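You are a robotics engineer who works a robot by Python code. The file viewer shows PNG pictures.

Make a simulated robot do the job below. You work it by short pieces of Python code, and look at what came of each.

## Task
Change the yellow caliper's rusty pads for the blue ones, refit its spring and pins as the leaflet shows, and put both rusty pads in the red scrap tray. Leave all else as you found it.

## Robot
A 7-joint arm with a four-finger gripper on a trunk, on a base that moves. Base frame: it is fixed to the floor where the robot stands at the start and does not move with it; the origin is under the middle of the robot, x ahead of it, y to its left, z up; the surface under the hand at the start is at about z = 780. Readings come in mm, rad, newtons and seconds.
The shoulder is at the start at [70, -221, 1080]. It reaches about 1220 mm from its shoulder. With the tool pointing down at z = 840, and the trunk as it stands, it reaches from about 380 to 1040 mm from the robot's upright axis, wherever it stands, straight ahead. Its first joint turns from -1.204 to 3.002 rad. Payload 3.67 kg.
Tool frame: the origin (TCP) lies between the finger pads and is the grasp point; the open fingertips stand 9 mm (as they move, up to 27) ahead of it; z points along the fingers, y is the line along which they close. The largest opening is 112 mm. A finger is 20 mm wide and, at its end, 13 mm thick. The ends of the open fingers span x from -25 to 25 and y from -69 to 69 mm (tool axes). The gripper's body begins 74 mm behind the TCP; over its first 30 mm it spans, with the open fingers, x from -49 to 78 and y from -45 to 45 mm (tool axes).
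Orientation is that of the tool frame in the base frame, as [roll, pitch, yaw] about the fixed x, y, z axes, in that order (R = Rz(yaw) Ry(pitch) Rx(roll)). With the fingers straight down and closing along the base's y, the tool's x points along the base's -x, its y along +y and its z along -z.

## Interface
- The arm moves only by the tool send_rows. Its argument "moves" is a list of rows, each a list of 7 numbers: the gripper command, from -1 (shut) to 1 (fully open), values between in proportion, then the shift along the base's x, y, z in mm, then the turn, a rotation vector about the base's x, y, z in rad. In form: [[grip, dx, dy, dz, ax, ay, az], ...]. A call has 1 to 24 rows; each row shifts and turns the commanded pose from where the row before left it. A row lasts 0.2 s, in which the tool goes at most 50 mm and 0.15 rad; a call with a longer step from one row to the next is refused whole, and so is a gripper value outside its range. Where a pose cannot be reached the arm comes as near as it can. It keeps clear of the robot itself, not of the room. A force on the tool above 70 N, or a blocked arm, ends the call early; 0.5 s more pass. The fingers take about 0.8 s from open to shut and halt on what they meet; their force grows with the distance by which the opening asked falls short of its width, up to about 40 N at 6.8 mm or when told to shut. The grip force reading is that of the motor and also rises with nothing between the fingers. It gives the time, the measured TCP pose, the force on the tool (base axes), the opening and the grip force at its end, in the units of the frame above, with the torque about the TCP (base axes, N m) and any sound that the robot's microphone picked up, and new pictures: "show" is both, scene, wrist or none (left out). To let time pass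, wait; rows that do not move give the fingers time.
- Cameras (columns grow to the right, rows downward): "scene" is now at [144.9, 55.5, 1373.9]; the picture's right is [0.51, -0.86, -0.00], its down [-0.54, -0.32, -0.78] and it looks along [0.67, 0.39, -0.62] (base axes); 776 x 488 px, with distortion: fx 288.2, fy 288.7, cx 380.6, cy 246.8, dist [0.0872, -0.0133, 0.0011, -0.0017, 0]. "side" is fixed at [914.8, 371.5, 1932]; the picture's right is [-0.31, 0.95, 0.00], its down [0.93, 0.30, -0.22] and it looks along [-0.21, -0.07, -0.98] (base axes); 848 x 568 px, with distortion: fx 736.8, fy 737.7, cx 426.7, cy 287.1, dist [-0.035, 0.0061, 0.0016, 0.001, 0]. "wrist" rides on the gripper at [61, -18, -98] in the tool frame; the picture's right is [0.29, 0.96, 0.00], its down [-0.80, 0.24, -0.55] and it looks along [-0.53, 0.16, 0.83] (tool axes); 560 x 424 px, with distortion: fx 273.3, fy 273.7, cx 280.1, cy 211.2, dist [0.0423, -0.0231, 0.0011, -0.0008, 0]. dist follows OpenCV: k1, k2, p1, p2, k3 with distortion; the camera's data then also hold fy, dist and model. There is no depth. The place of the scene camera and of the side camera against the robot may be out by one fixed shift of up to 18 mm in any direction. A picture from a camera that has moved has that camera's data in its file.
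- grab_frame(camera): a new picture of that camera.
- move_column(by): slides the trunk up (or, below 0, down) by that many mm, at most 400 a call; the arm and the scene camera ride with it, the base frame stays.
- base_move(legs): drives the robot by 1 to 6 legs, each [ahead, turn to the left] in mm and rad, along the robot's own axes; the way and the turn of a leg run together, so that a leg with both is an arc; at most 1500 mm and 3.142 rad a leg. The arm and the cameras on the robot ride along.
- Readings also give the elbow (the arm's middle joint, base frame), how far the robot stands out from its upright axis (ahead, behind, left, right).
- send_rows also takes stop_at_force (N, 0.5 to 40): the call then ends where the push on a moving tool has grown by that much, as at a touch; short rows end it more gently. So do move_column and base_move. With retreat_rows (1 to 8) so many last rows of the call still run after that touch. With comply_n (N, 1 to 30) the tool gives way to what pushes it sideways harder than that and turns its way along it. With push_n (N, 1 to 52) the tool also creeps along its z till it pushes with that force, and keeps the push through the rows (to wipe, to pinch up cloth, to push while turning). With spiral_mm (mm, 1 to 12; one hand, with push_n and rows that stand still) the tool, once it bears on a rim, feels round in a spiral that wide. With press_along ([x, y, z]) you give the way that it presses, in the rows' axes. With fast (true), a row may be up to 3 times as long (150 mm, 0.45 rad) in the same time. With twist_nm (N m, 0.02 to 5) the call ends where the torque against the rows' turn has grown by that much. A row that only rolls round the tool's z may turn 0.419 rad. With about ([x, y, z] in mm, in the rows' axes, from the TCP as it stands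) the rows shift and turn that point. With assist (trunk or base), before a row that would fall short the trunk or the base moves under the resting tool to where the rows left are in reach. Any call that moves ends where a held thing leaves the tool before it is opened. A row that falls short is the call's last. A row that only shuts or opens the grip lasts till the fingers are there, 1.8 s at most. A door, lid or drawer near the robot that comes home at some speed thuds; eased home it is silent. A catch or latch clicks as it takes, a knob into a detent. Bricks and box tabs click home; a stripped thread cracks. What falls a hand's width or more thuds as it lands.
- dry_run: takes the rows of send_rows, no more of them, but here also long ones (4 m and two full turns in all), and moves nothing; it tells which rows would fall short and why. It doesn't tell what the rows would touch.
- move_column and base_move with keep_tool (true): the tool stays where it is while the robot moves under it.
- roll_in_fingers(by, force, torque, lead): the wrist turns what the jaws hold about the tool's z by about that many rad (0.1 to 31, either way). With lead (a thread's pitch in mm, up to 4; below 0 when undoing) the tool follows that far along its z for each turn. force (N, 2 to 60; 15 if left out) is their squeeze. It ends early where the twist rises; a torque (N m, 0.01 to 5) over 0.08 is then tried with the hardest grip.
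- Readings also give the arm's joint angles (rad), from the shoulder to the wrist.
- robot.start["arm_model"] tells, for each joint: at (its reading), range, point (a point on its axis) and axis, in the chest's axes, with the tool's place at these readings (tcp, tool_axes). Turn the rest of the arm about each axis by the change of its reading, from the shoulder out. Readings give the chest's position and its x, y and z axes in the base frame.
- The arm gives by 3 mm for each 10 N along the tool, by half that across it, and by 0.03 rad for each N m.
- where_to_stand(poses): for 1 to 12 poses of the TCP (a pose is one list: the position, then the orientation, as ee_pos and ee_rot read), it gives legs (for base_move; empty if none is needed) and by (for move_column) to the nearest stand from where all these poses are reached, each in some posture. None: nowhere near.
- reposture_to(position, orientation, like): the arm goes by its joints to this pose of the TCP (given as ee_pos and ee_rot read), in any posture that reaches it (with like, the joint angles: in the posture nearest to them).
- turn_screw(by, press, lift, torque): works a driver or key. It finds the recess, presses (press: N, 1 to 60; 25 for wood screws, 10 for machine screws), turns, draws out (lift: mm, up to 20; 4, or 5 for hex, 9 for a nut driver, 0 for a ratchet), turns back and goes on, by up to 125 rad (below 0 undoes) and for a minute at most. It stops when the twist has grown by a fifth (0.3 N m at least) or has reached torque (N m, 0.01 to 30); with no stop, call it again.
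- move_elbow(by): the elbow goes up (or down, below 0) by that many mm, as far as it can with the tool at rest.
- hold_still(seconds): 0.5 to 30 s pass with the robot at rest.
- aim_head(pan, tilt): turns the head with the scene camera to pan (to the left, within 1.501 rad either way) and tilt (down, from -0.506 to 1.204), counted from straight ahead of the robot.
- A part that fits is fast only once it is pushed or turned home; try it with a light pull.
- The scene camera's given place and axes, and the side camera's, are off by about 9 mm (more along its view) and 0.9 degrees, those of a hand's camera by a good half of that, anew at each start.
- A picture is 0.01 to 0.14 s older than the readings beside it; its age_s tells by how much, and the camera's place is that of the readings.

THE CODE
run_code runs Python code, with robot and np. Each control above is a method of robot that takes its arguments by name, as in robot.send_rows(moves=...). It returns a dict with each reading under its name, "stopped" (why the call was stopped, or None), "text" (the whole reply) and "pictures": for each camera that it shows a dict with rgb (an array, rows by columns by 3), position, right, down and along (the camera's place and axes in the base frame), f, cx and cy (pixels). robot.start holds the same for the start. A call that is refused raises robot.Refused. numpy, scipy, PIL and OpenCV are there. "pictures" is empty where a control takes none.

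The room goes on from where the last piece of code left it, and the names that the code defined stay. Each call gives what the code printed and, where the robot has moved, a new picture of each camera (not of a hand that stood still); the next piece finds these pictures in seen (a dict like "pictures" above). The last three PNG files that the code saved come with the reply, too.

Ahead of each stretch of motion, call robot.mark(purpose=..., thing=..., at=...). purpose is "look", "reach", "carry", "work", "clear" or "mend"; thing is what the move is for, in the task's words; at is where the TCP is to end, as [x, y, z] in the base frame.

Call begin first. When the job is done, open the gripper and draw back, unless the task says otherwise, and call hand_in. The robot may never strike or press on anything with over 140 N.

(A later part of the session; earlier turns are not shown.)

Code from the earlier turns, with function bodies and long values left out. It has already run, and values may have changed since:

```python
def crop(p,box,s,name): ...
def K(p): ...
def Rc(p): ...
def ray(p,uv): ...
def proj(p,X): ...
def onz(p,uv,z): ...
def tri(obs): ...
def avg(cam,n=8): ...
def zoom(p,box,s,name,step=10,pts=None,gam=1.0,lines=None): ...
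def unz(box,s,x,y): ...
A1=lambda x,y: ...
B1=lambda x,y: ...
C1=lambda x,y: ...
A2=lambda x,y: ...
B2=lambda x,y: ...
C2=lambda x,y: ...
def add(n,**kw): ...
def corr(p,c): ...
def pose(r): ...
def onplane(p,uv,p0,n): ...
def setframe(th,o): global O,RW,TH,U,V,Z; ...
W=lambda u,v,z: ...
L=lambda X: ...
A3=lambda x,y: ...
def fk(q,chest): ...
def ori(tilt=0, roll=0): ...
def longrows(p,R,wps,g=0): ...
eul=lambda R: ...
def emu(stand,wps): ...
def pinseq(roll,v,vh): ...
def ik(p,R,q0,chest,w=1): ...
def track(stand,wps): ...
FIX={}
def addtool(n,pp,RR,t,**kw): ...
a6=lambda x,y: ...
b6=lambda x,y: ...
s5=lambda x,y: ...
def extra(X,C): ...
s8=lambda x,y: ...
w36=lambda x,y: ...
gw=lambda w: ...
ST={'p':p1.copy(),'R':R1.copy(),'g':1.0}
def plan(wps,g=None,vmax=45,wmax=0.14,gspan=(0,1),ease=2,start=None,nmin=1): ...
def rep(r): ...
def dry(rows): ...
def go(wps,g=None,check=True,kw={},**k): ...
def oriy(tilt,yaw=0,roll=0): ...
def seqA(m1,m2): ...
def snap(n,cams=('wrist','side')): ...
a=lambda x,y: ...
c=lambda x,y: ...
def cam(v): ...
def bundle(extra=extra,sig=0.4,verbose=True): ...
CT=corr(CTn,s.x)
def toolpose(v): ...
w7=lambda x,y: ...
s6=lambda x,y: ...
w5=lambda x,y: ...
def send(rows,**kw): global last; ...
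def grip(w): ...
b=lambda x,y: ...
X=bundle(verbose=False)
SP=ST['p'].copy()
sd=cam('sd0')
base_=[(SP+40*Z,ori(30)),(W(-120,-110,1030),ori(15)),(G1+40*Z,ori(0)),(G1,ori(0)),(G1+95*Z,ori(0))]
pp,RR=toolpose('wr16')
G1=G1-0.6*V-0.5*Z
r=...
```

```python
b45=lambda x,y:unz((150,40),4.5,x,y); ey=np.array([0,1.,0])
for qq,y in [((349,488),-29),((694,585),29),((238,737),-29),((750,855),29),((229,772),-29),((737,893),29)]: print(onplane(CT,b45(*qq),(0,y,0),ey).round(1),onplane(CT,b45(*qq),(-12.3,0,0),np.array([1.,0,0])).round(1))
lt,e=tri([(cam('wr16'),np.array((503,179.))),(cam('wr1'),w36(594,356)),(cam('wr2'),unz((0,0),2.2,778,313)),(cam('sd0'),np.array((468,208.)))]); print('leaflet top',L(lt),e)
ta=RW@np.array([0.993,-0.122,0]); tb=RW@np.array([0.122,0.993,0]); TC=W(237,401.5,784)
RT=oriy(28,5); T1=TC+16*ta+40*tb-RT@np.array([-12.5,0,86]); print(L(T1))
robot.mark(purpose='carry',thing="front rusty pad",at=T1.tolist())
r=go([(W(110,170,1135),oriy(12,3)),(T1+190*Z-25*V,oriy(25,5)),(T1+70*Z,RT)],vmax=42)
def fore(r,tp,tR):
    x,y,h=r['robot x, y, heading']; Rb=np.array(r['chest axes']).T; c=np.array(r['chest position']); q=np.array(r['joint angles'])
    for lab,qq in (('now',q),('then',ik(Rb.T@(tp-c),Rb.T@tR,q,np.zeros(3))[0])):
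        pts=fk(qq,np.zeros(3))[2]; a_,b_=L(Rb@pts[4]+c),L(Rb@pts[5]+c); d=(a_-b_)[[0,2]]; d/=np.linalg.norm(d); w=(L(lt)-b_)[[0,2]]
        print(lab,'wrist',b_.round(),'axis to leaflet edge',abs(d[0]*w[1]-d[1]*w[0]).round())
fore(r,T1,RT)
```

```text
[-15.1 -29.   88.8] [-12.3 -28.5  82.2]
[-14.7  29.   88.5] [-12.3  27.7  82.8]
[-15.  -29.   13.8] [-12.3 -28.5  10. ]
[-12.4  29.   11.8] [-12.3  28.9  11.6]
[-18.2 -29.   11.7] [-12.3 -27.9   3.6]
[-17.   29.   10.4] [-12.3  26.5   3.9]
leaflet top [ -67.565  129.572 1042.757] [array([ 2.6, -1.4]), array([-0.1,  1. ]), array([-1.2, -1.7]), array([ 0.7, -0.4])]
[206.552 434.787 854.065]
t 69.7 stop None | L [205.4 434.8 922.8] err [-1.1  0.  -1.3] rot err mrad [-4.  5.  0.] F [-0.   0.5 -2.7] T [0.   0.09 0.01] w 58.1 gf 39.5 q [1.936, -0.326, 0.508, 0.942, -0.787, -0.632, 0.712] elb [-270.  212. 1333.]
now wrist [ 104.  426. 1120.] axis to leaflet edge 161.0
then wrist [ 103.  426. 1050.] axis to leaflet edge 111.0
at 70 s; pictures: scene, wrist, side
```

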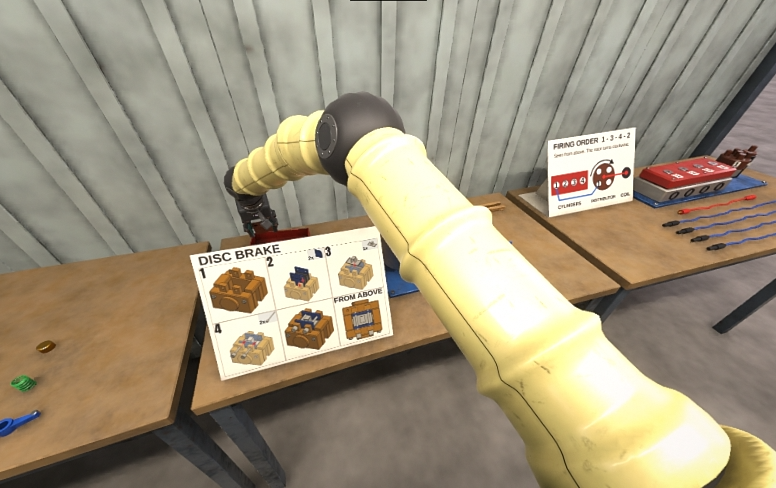

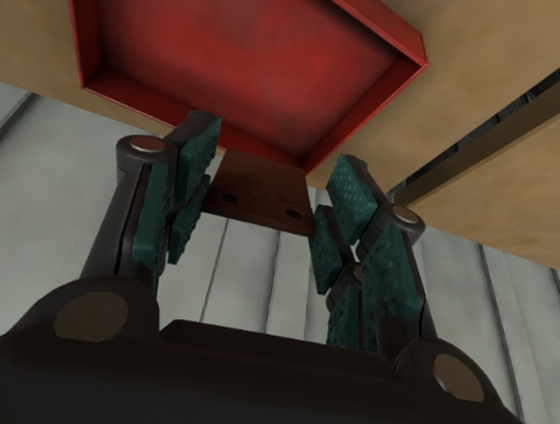

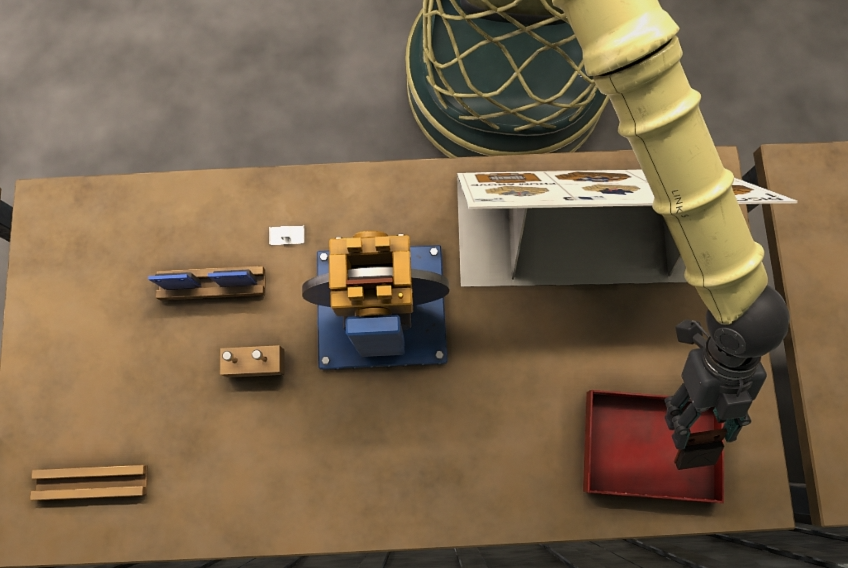

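```python
send(plan([(T1+12*Z,RT)],vmax=25,ease=1))
r=send(plan([(T1-8*Z,RT)],vmax=3,ease=0),stop_at_force=2.5)
snap(18,('wrist',)); fore(r,ST['p'],RT)
```

```text
t 70.9 stop None | L [205.6 435.9 866. ] err [-0.9  1.1 -0.1] rot err mrad [-4.  5.  0.] F [-0.6  1.2 -2. ] T [-0.03  0.06  0.  ] w 58.1 gf 39.9 q [1.848, -0.325, 0.515, 0.913, -0.887, -0.606, 0.768] elb [-259.  212. 1294.]
t 72.8 stop stopped in row 7: the force on the tool changed by as much as was asked; the commanded pose now lies on the row's line, as far along as the tool got | L [206.9 434.7 851.3] err [ 0.3 -0.1  0. ] rot err mrad [-2.  6. -2.] F [-0.8 -0.4 -1.1] T [-0.    0.05  0.04] w 58.1 gf 39.9 q [1.827, -0.332, 0.503, 0.897, -0.885, -0.599, 0.766] elb [-257.  212. 1281.]
    {'stopped in row 7': "the force on the tool changed by as much as was asked; the commanded pose now lies on the row's line, as far along as the tool got"}
now wrist [ 104.  427. 1049.] axis to leaflet edge 109.0
then wrist [ 103.  426. 1047.] axis to leaflet edge 108.0
at 73 s; pictures: scene, wrist, side
```

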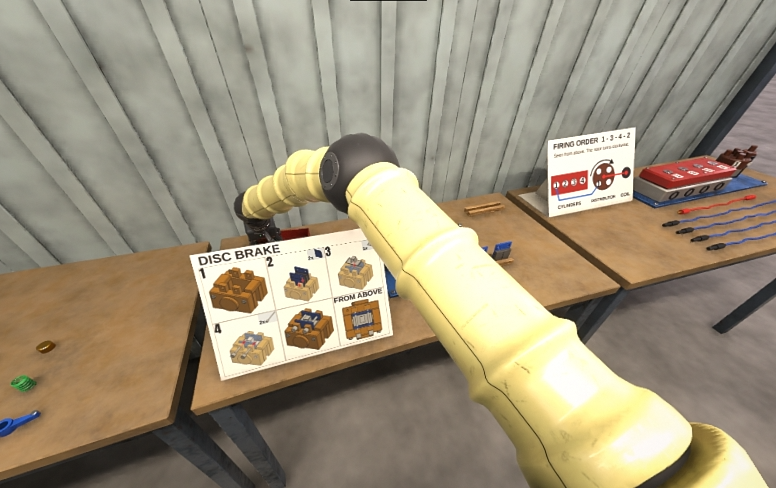

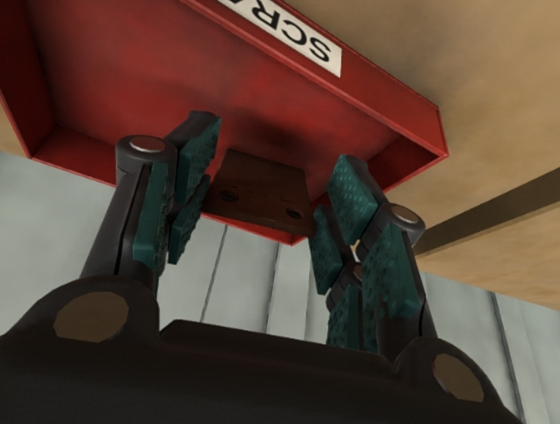

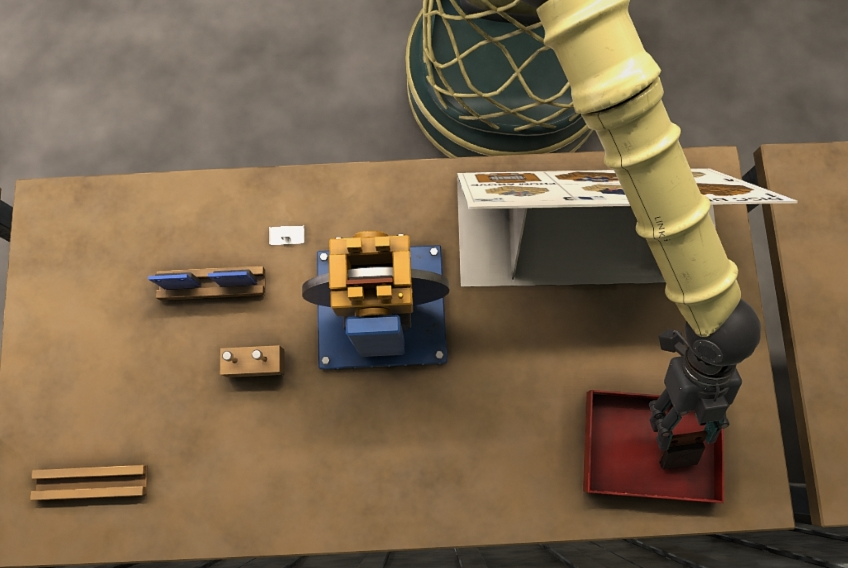

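```python
T1=ST['p'].copy()
robot.mark(purpose='clear',thing="front rusty pad",at=(T1+60*Z).tolist())
send(grip(73))
G2=W(4.5,-0.5,1046.5)
robot.mark(purpose='reach',thing="rear rusty pad",at=G2.tolist())
go([(T1+70*Z,RT),(W(170,330,1060),oriy(20,4)),(W(70,100,1100),oriy(7,1)),(G2+35*Z,ori(0))])
snap(19)
zoom(wr19,(150,40,410,260),4.5,'a.png',gam=0.6,pts=proj(cam('wr19'),[X[n] for n in X if n not in FIX]))
zoom(sd19,(570,375,740,520),5,'c.png',gam=0.7)
pp,RR=toolpose('wr19'); print(L(pp),L(pp+RR@[-15,0,26]),L(ST['p']))
```

```text
t 73.3 stop None | L [207.1 434.7 851.1] err [ 0.5 -0.1 -0.2] rot err mrad [-2.  6. -2.] F [0.  0.1 0.9] T [ 0.01 -0.    0.01] w 72.4 gf 0.1 q [1.826, -0.332, 0.503, 0.895, -0.885, -0.599, 0.766] elb [-260.  214. 1283.]
    {'mean force': [0.1, -0.21, -0.1]}
t 77.0 stop None | L [   3.7    0.2 1082. ] err [-0.8  0.7  0.5] rot err mrad [-5. -2.  4.] F [ 0.1 -0.4 -0.5] T [ 0.03  0.01 -0.01] w 72.4 gf 0.0 q [2.321, 0.393, 0.534, 1.504, -0.738, -1.101, 0.36] elb [-417. -133. 1499.]
[   2.717    0.741 1082.491] [  17.642    0.77  1056.448] [   4.5   -0.5 1081.5]
at 77 s; pictures: scene, wrist, side, a.png, c.png
```

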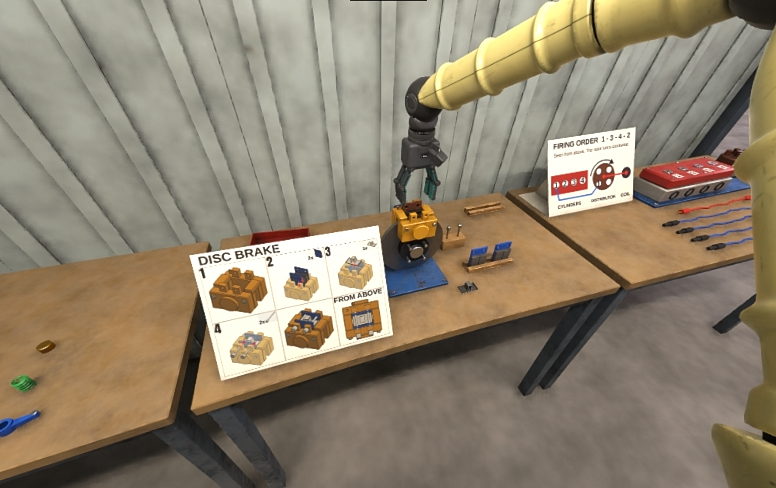

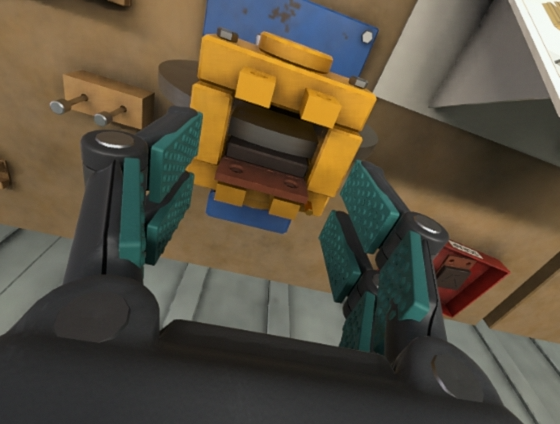

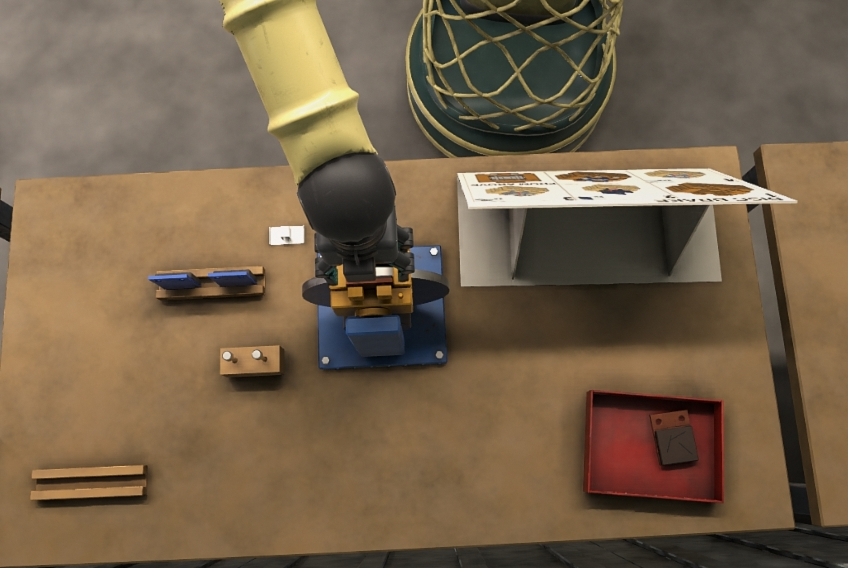

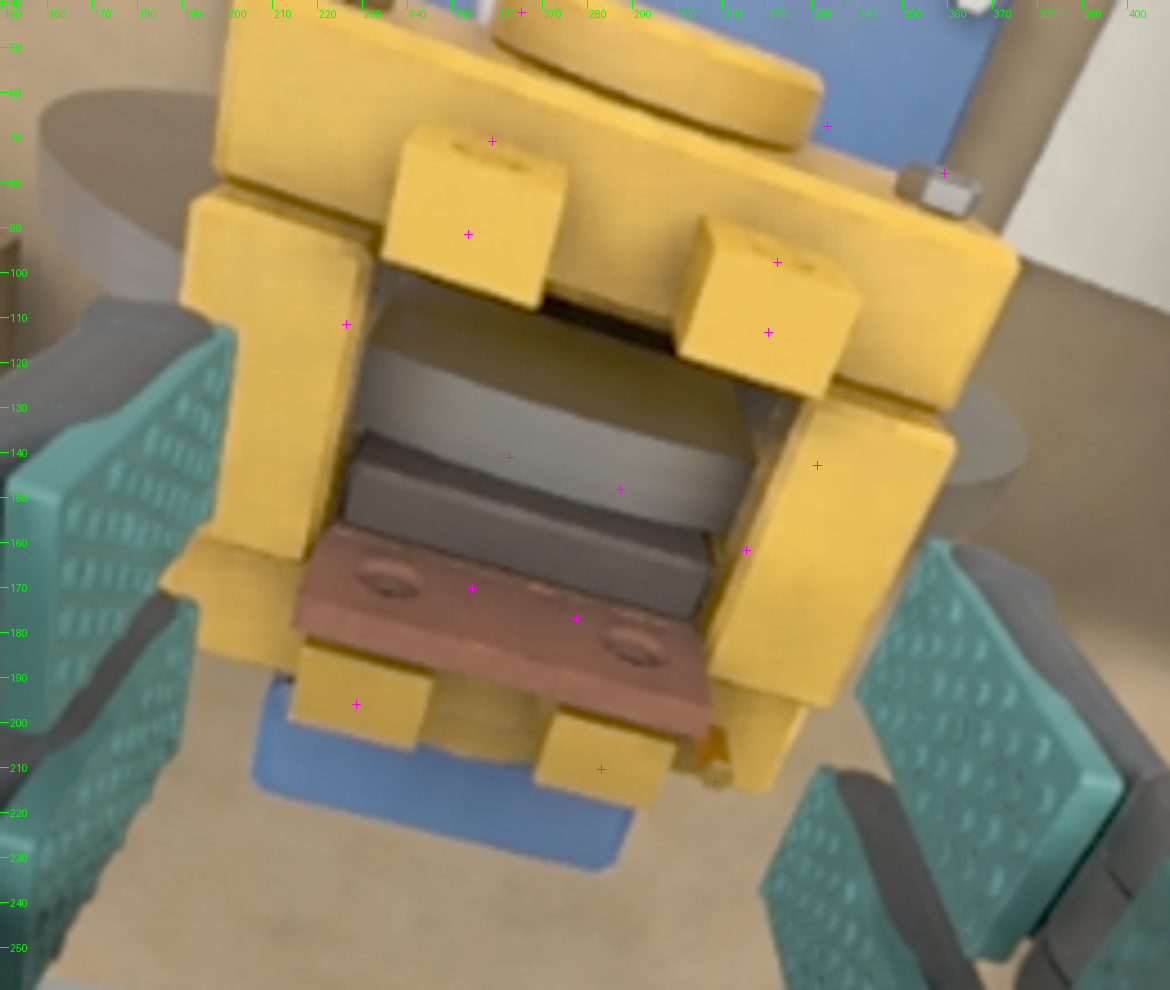

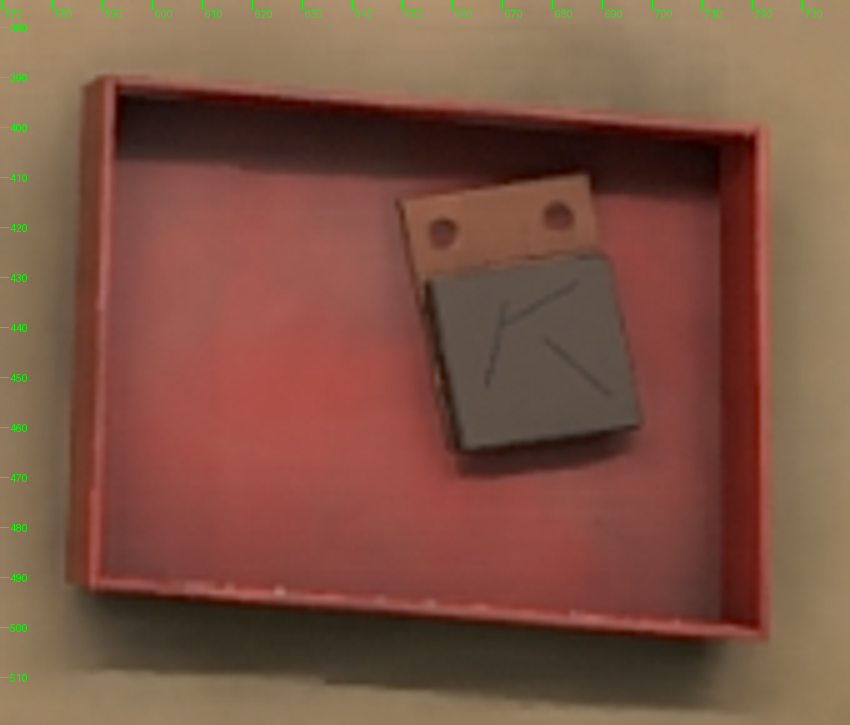

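```python
for n,qq in dict(lugFR=(474,226),lugFL=(766,326),lugBR=(361,696),lugBL=(604,762),nip=(717,775)).items(): add(n,wr19=b45(*qq))
for n,qq in dict(lugFR=(395,529),lugFL=(657,601),lugBR=(309,897),lugBL=(530,948),boltFL=(907,139)).items(): add(n,wr16=b45(*qq))
G2=G2+0.5*U
r=send(plan([(G2,ori(0))],vmax=14)+grip(0))
ok=55<r['width']<61 and np.linalg.norm(r['ft_force'])<6
if ok:
    robot.mark(purpose='work',thing="rear rusty pad",at=(G2+92*Z).tolist())
    r=send(plan([(G2+92*Z,ori(0))],vmax=14,ease=2)); snap(20)
    ok=not r['stopped'] and r['width']>55
if ok:
    RT2=oriy(28,3); T2=TC+18*ta-40*tb-RT2@np.array([-3,0,86]); T2[2]=T1[2]+4.5
    robot.mark(purpose='carry',thing="rear rusty pad",at=T2.tolist())
    r=go([(W(115,160,1135),oriy(12,2)),(T2+190*Z-25*V,oriy(25,3)),(T2+70*Z,RT2),(T2+12*Z,RT2)],vmax=42)
    if r and not r['stopped']:
        r=send(plan([(T2-8*Z,RT2)],vmax=3,ease=0),stop_at_force=2.5); fore(r,ST['p'],RT2)
zoom(wr20,(150,40,410,260),4.5,'a.png',gam=0.6)
```

```text
t 79.2 stop None | L [   3.6   -0.9 1046.9] err [-1.4 -0.4  0.4] rot err mrad [-4.  4.  3.] F [-0.8  1.8  0.4] T [-0.    0.04 -0.03] w 58.2 gf 39.7 q [2.288, 0.384, 0.515, 1.515, -0.745, -1.051, 0.365] elb [-405. -129. 1484.]
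t 81.4 stop None | L [   5.5    0.5 1138.4] err [ 0.5  1.  -0.1] rot err mrad [-4.  4.  3.] F [-0.4 -0.1 -2.5] T [-0.01  0.    0.02] w 58.2 gf 39.3 q [2.365, 0.393, 0.559, 1.464, -0.71, -1.189, 0.34] elb [-432. -129. 1516.]
t 85.1 stop None | L [206.8 360.6 867.6] err [-0.2  3.3 -0.2] rot err mrad [-4.  3. -3.] F [-0.  -1.2 -2.5] T [ 0.03  0.08 -0.03] w 58.2 gf 40.2 q [1.899, -0.25, 0.463, 1.018, -0.862, -0.541, 0.764] elb [-259.  174. 1318.]
t 86.7 stop stopped in row 6: the force on the tool changed by as much as was asked; the commanded pose now lies on the row's line, as far along as the tool got | L [206.6 357.6 857.6] err [-0.4  0.2  0. ] rot err mrad [-6.  3. -4.] F [-0.2  0.6 -0.9] T [-0.02  0.07 -0.02] w 58.2 gf 39.9 q [1.881, -0.244, 0.469, 1.016, -0.894, -0.536, 0.78] elb [-257.  171. 1312.]
    {'stopped in row 6': "the force on the tool changed by as much as was asked; the commanded pose now lies on the row's line, as far along as the tool got"}
now wrist [ 104.  354. 1053.] axis to leaflet edge 119.0
then wrist [ 103.  352. 1053.] axis to leaflet edge 119.0
at 87 s; pictures: scene, wrist, side, a.png
```

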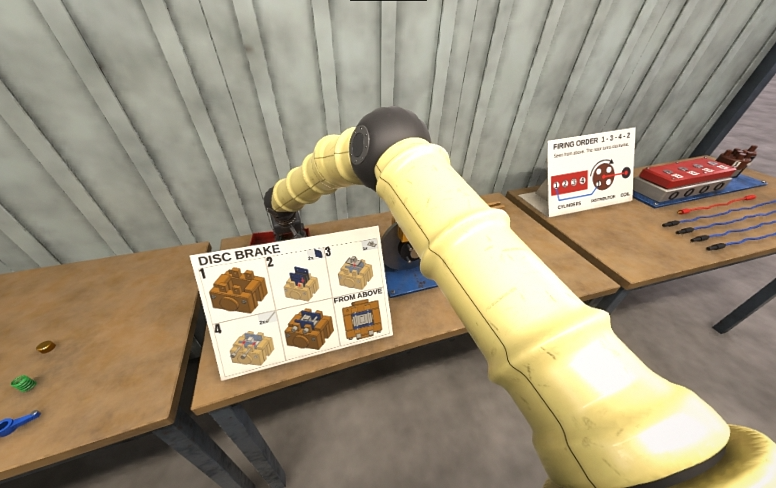

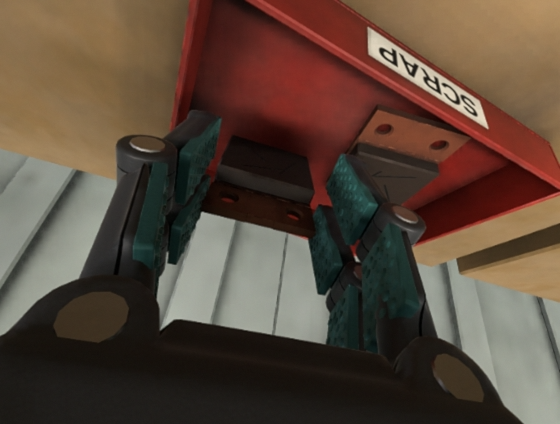

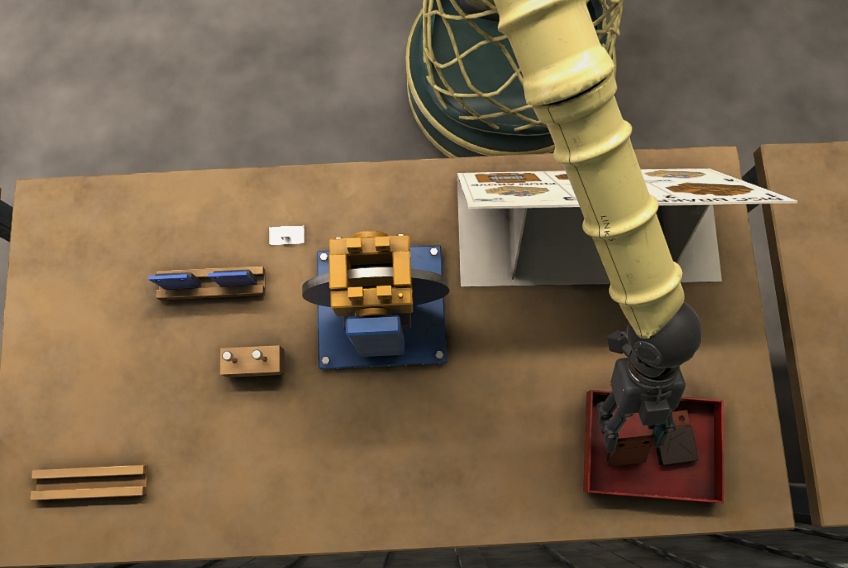

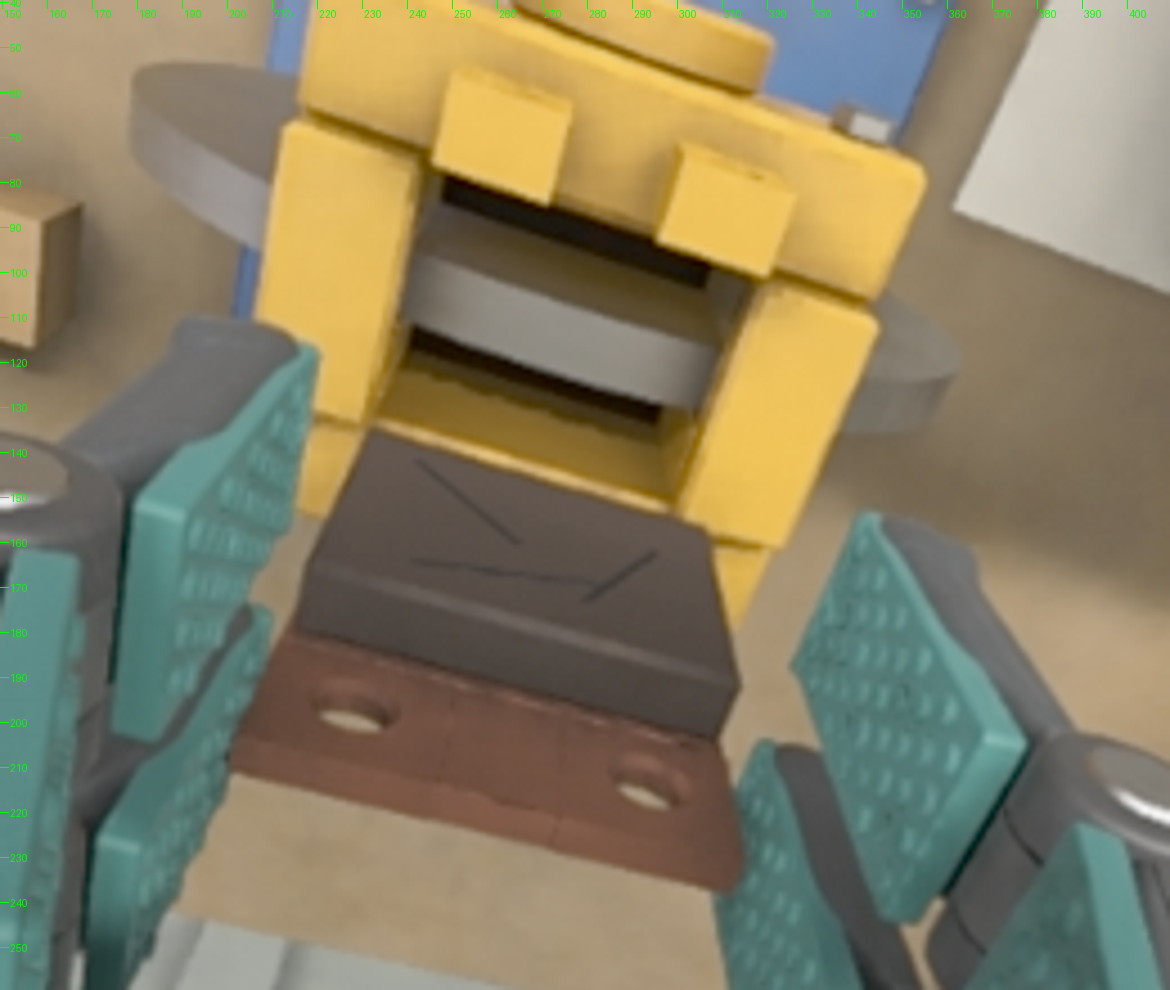

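```python
snap(21,('side',))
T2=ST['p'].copy()
robot.mark(purpose='clear',thing="rear rusty pad",at=(T2+60*Z).tolist())
send(grip(72))
B1p=W(-60,-225,870.5)
robot.mark(purpose='reach',thing="first blue pad",at=B1p.tolist())
go([(T2+70*Z,RT2),(W(165,240,1065),oriy(19,2)),(W(75,-10,1095),ori(9)),(W(-30,-190,1025),ori(2)),(B1p+35*Z,ori(0))],vmax=48)
snap(22)
zoom(wr22,(130,40,410,260),4.5,'a.png',gam=0.7,pts=proj(cam('wr22'),[X[n] for n in X if n not in FIX]))
zoom(sd21,(315,220,425,320),10,'b.png',gam=0.55)
zoom(sd22,(570,375,740,520),5,'c.png',gam=0.7)
pp,RR=toolpose('wr22'); print(L(pp),L(pp+RR@[-15,0,26]),L(ST['p']))
```

```text
t 87.3 stop None | L [207.2 358.  856.6] err [ 0.2  0.6 -1. ] rot err mrad [-6.  3. -4.] F [-0.  -0.1  0.2] T [ 0.02 -0.02 -0.01] w 72.6 gf 0.2 q [1.881, -0.243, 0.468, 1.018, -0.892, -0.536, 0.78] elb [-259.  168. 1309.]
    {'mean force': [-0.1, -0.12, -0.66]}
t 92.1 stop None | L [ -60.3 -224.1  904.3] err [-0.3  0.9 -1.2] rot err mrad [-6. -0.  1.] F [-0.3  0.2 -0.1] T [ 0.03  0.02 -0.01] w 72.6 gf 0.1 q [2.187, 0.658, 0.354, 1.515, -0.902, -0.908, 0.152] elb [-453. -251. 1405.]
[ -60.259 -224.596  905.683] [ -45.277 -224.674  879.673] [ -60.  -225.   905.5]
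at 92 s; pictures: scene, wrist, side, a.png, b.png, c.png
```

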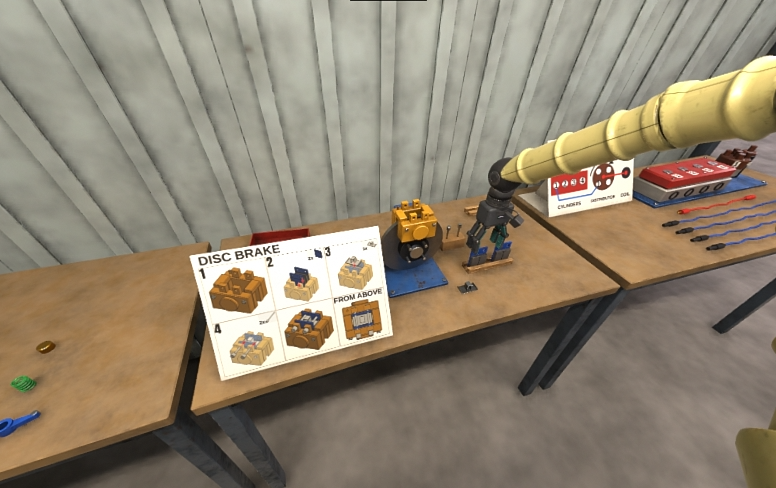

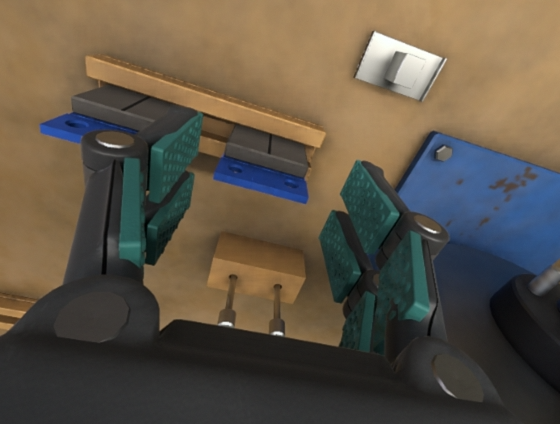

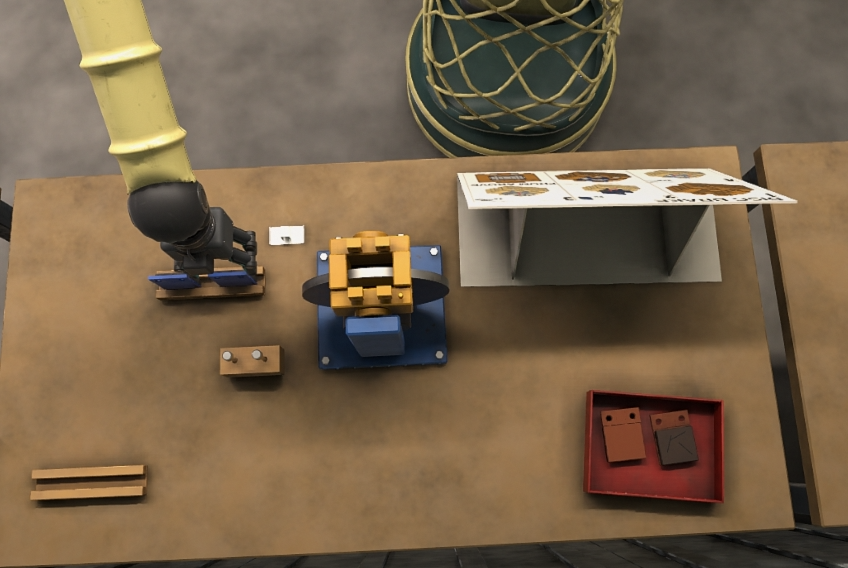

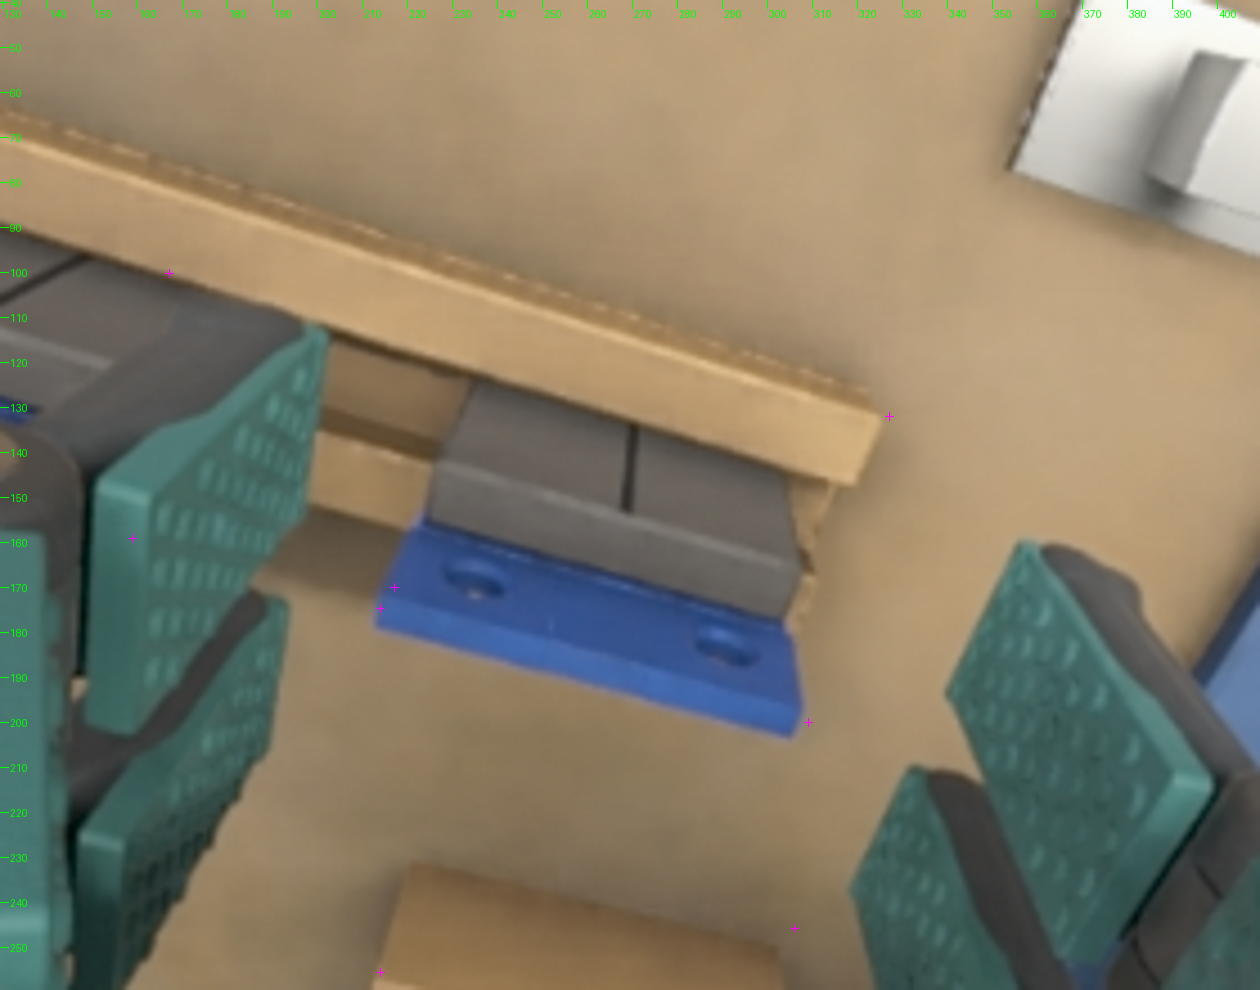

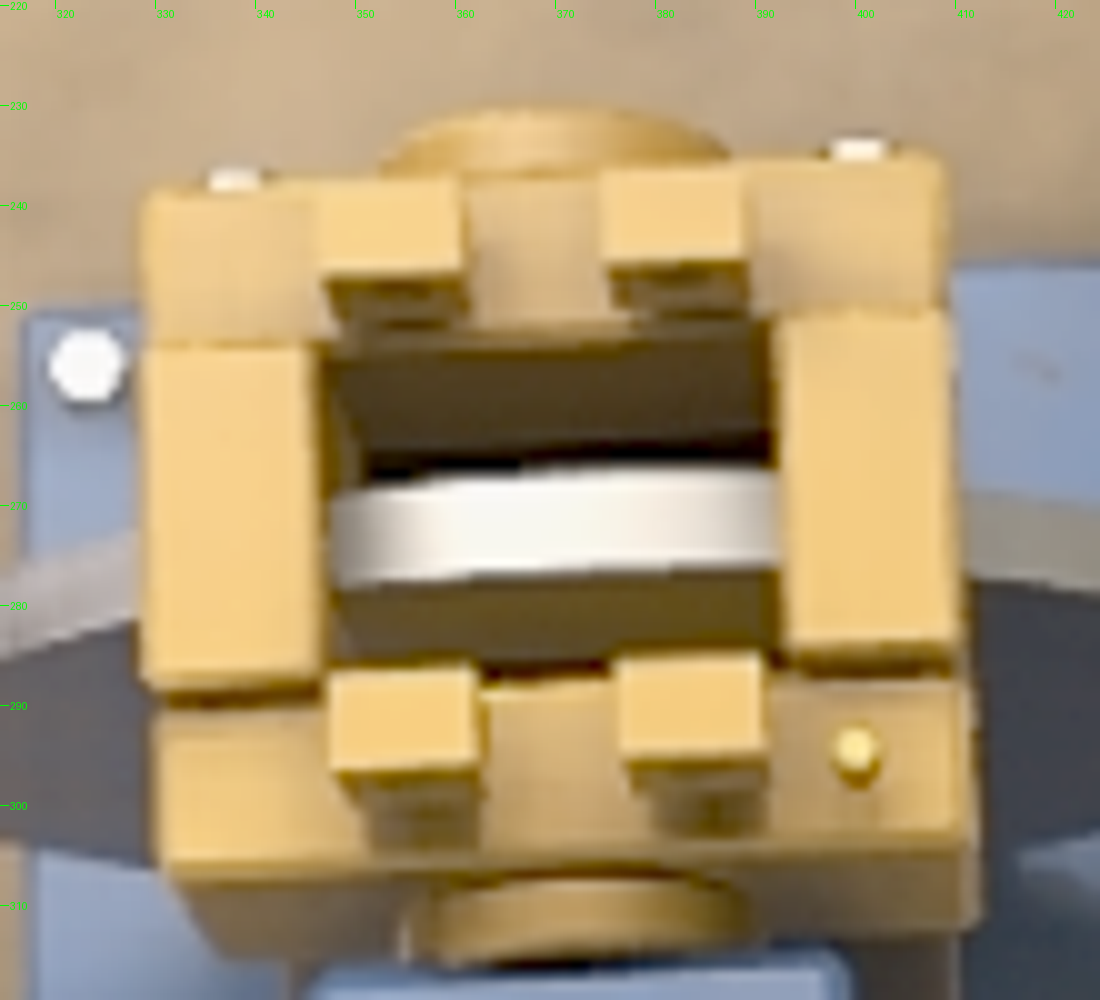

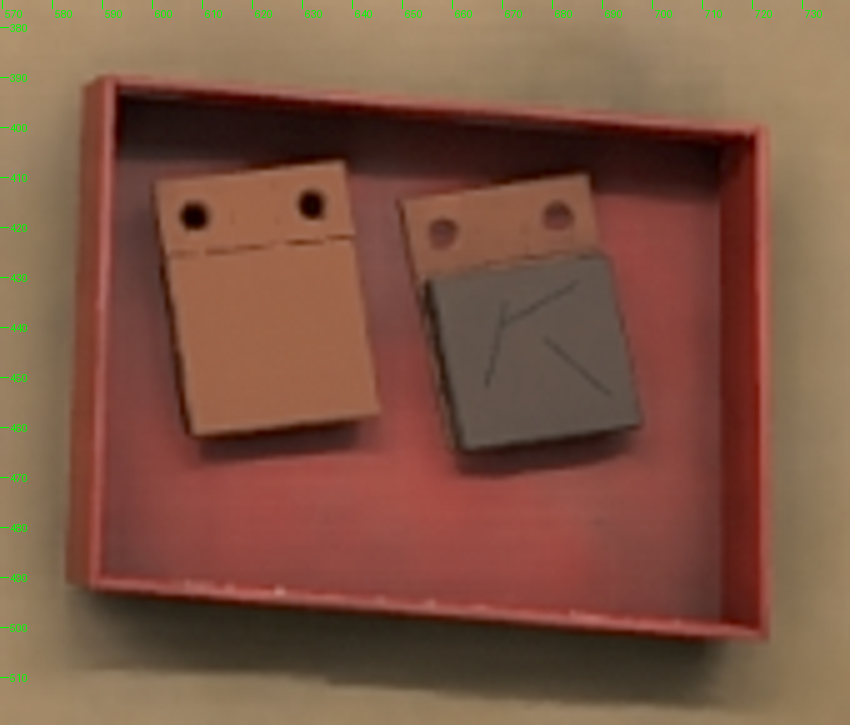

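```python
B1p=B1p-0.6*V
r=send(plan([(B1p,ori(0))],vmax=14)+grip(0))
ok=55<r['width']<61 and np.linalg.norm(r['ft_force'])<6
if ok:
    robot.mark(purpose='carry',thing="first blue pad",at=G2.tolist())
    r=send(plan([(B1p+28*Z,ori(0))],vmax=12,ease=1))
    if -4<r['ft_force'][2]<-1:
        go([(W(-55,-215,1010),ori(0)),(W(-25,-125,1132),ori(0)),(W(0,-25,1140),ori(0)),(G2+84*Z,ori(0))],vmax=42)
snap(23)
zoom(wr23,(150,40,410,260),4.5,'a.png',gam=0.6)
zoom(sd23,(315,220,425,320),10,'b.png',gam=0.55)
pp,RR=toolpose('wr23'); print(L(pp),L(ST['p']))
```

```text
t 94.4 stop None | L [ -59.8 -227.3  869.8] err [ 0.2 -1.7 -0.7] rot err mrad [-4. -0.  4.] F [-0.6  1.6  0.2] T [-0.01  0.02  0.  ] w 57.9 gf 39.7 q [2.136, 0.648, 0.349, 1.499, -0.901, -0.862, 0.147] elb [-437. -253. 1387.]
t 95.6 stop None | L [ -58.4 -227.2  899.1] err [ 1.6 -1.6  0.6] rot err mrad [-4.  2.  4.] F [ 0.6  0.1 -1.6] T [-0.03  0.   -0.02] w 57.9 gf 39.4 q [2.175, 0.656, 0.356, 1.506, -0.899, -0.904, 0.147] elb [-449. -255. 1397.]
t 98.5 stop None | L [   4.6    0.1 1131.3] err [-0.4  0.6  0.8] rot err mrad [-4.  2.  4.] F [ 0.5 -0.5 -1.9] T [-0.02  0.02  0.01] w 57.9 gf 40.3 q [2.368, 0.38, 0.531, 1.473, -0.693, -1.162, 0.33] elb [-428. -123. 1521.]
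[   3.594    0.136 1131.423] [   5.    -0.5 1130.5]
at 98 s; pictures: scene, wrist, side, a.png, b.png
```

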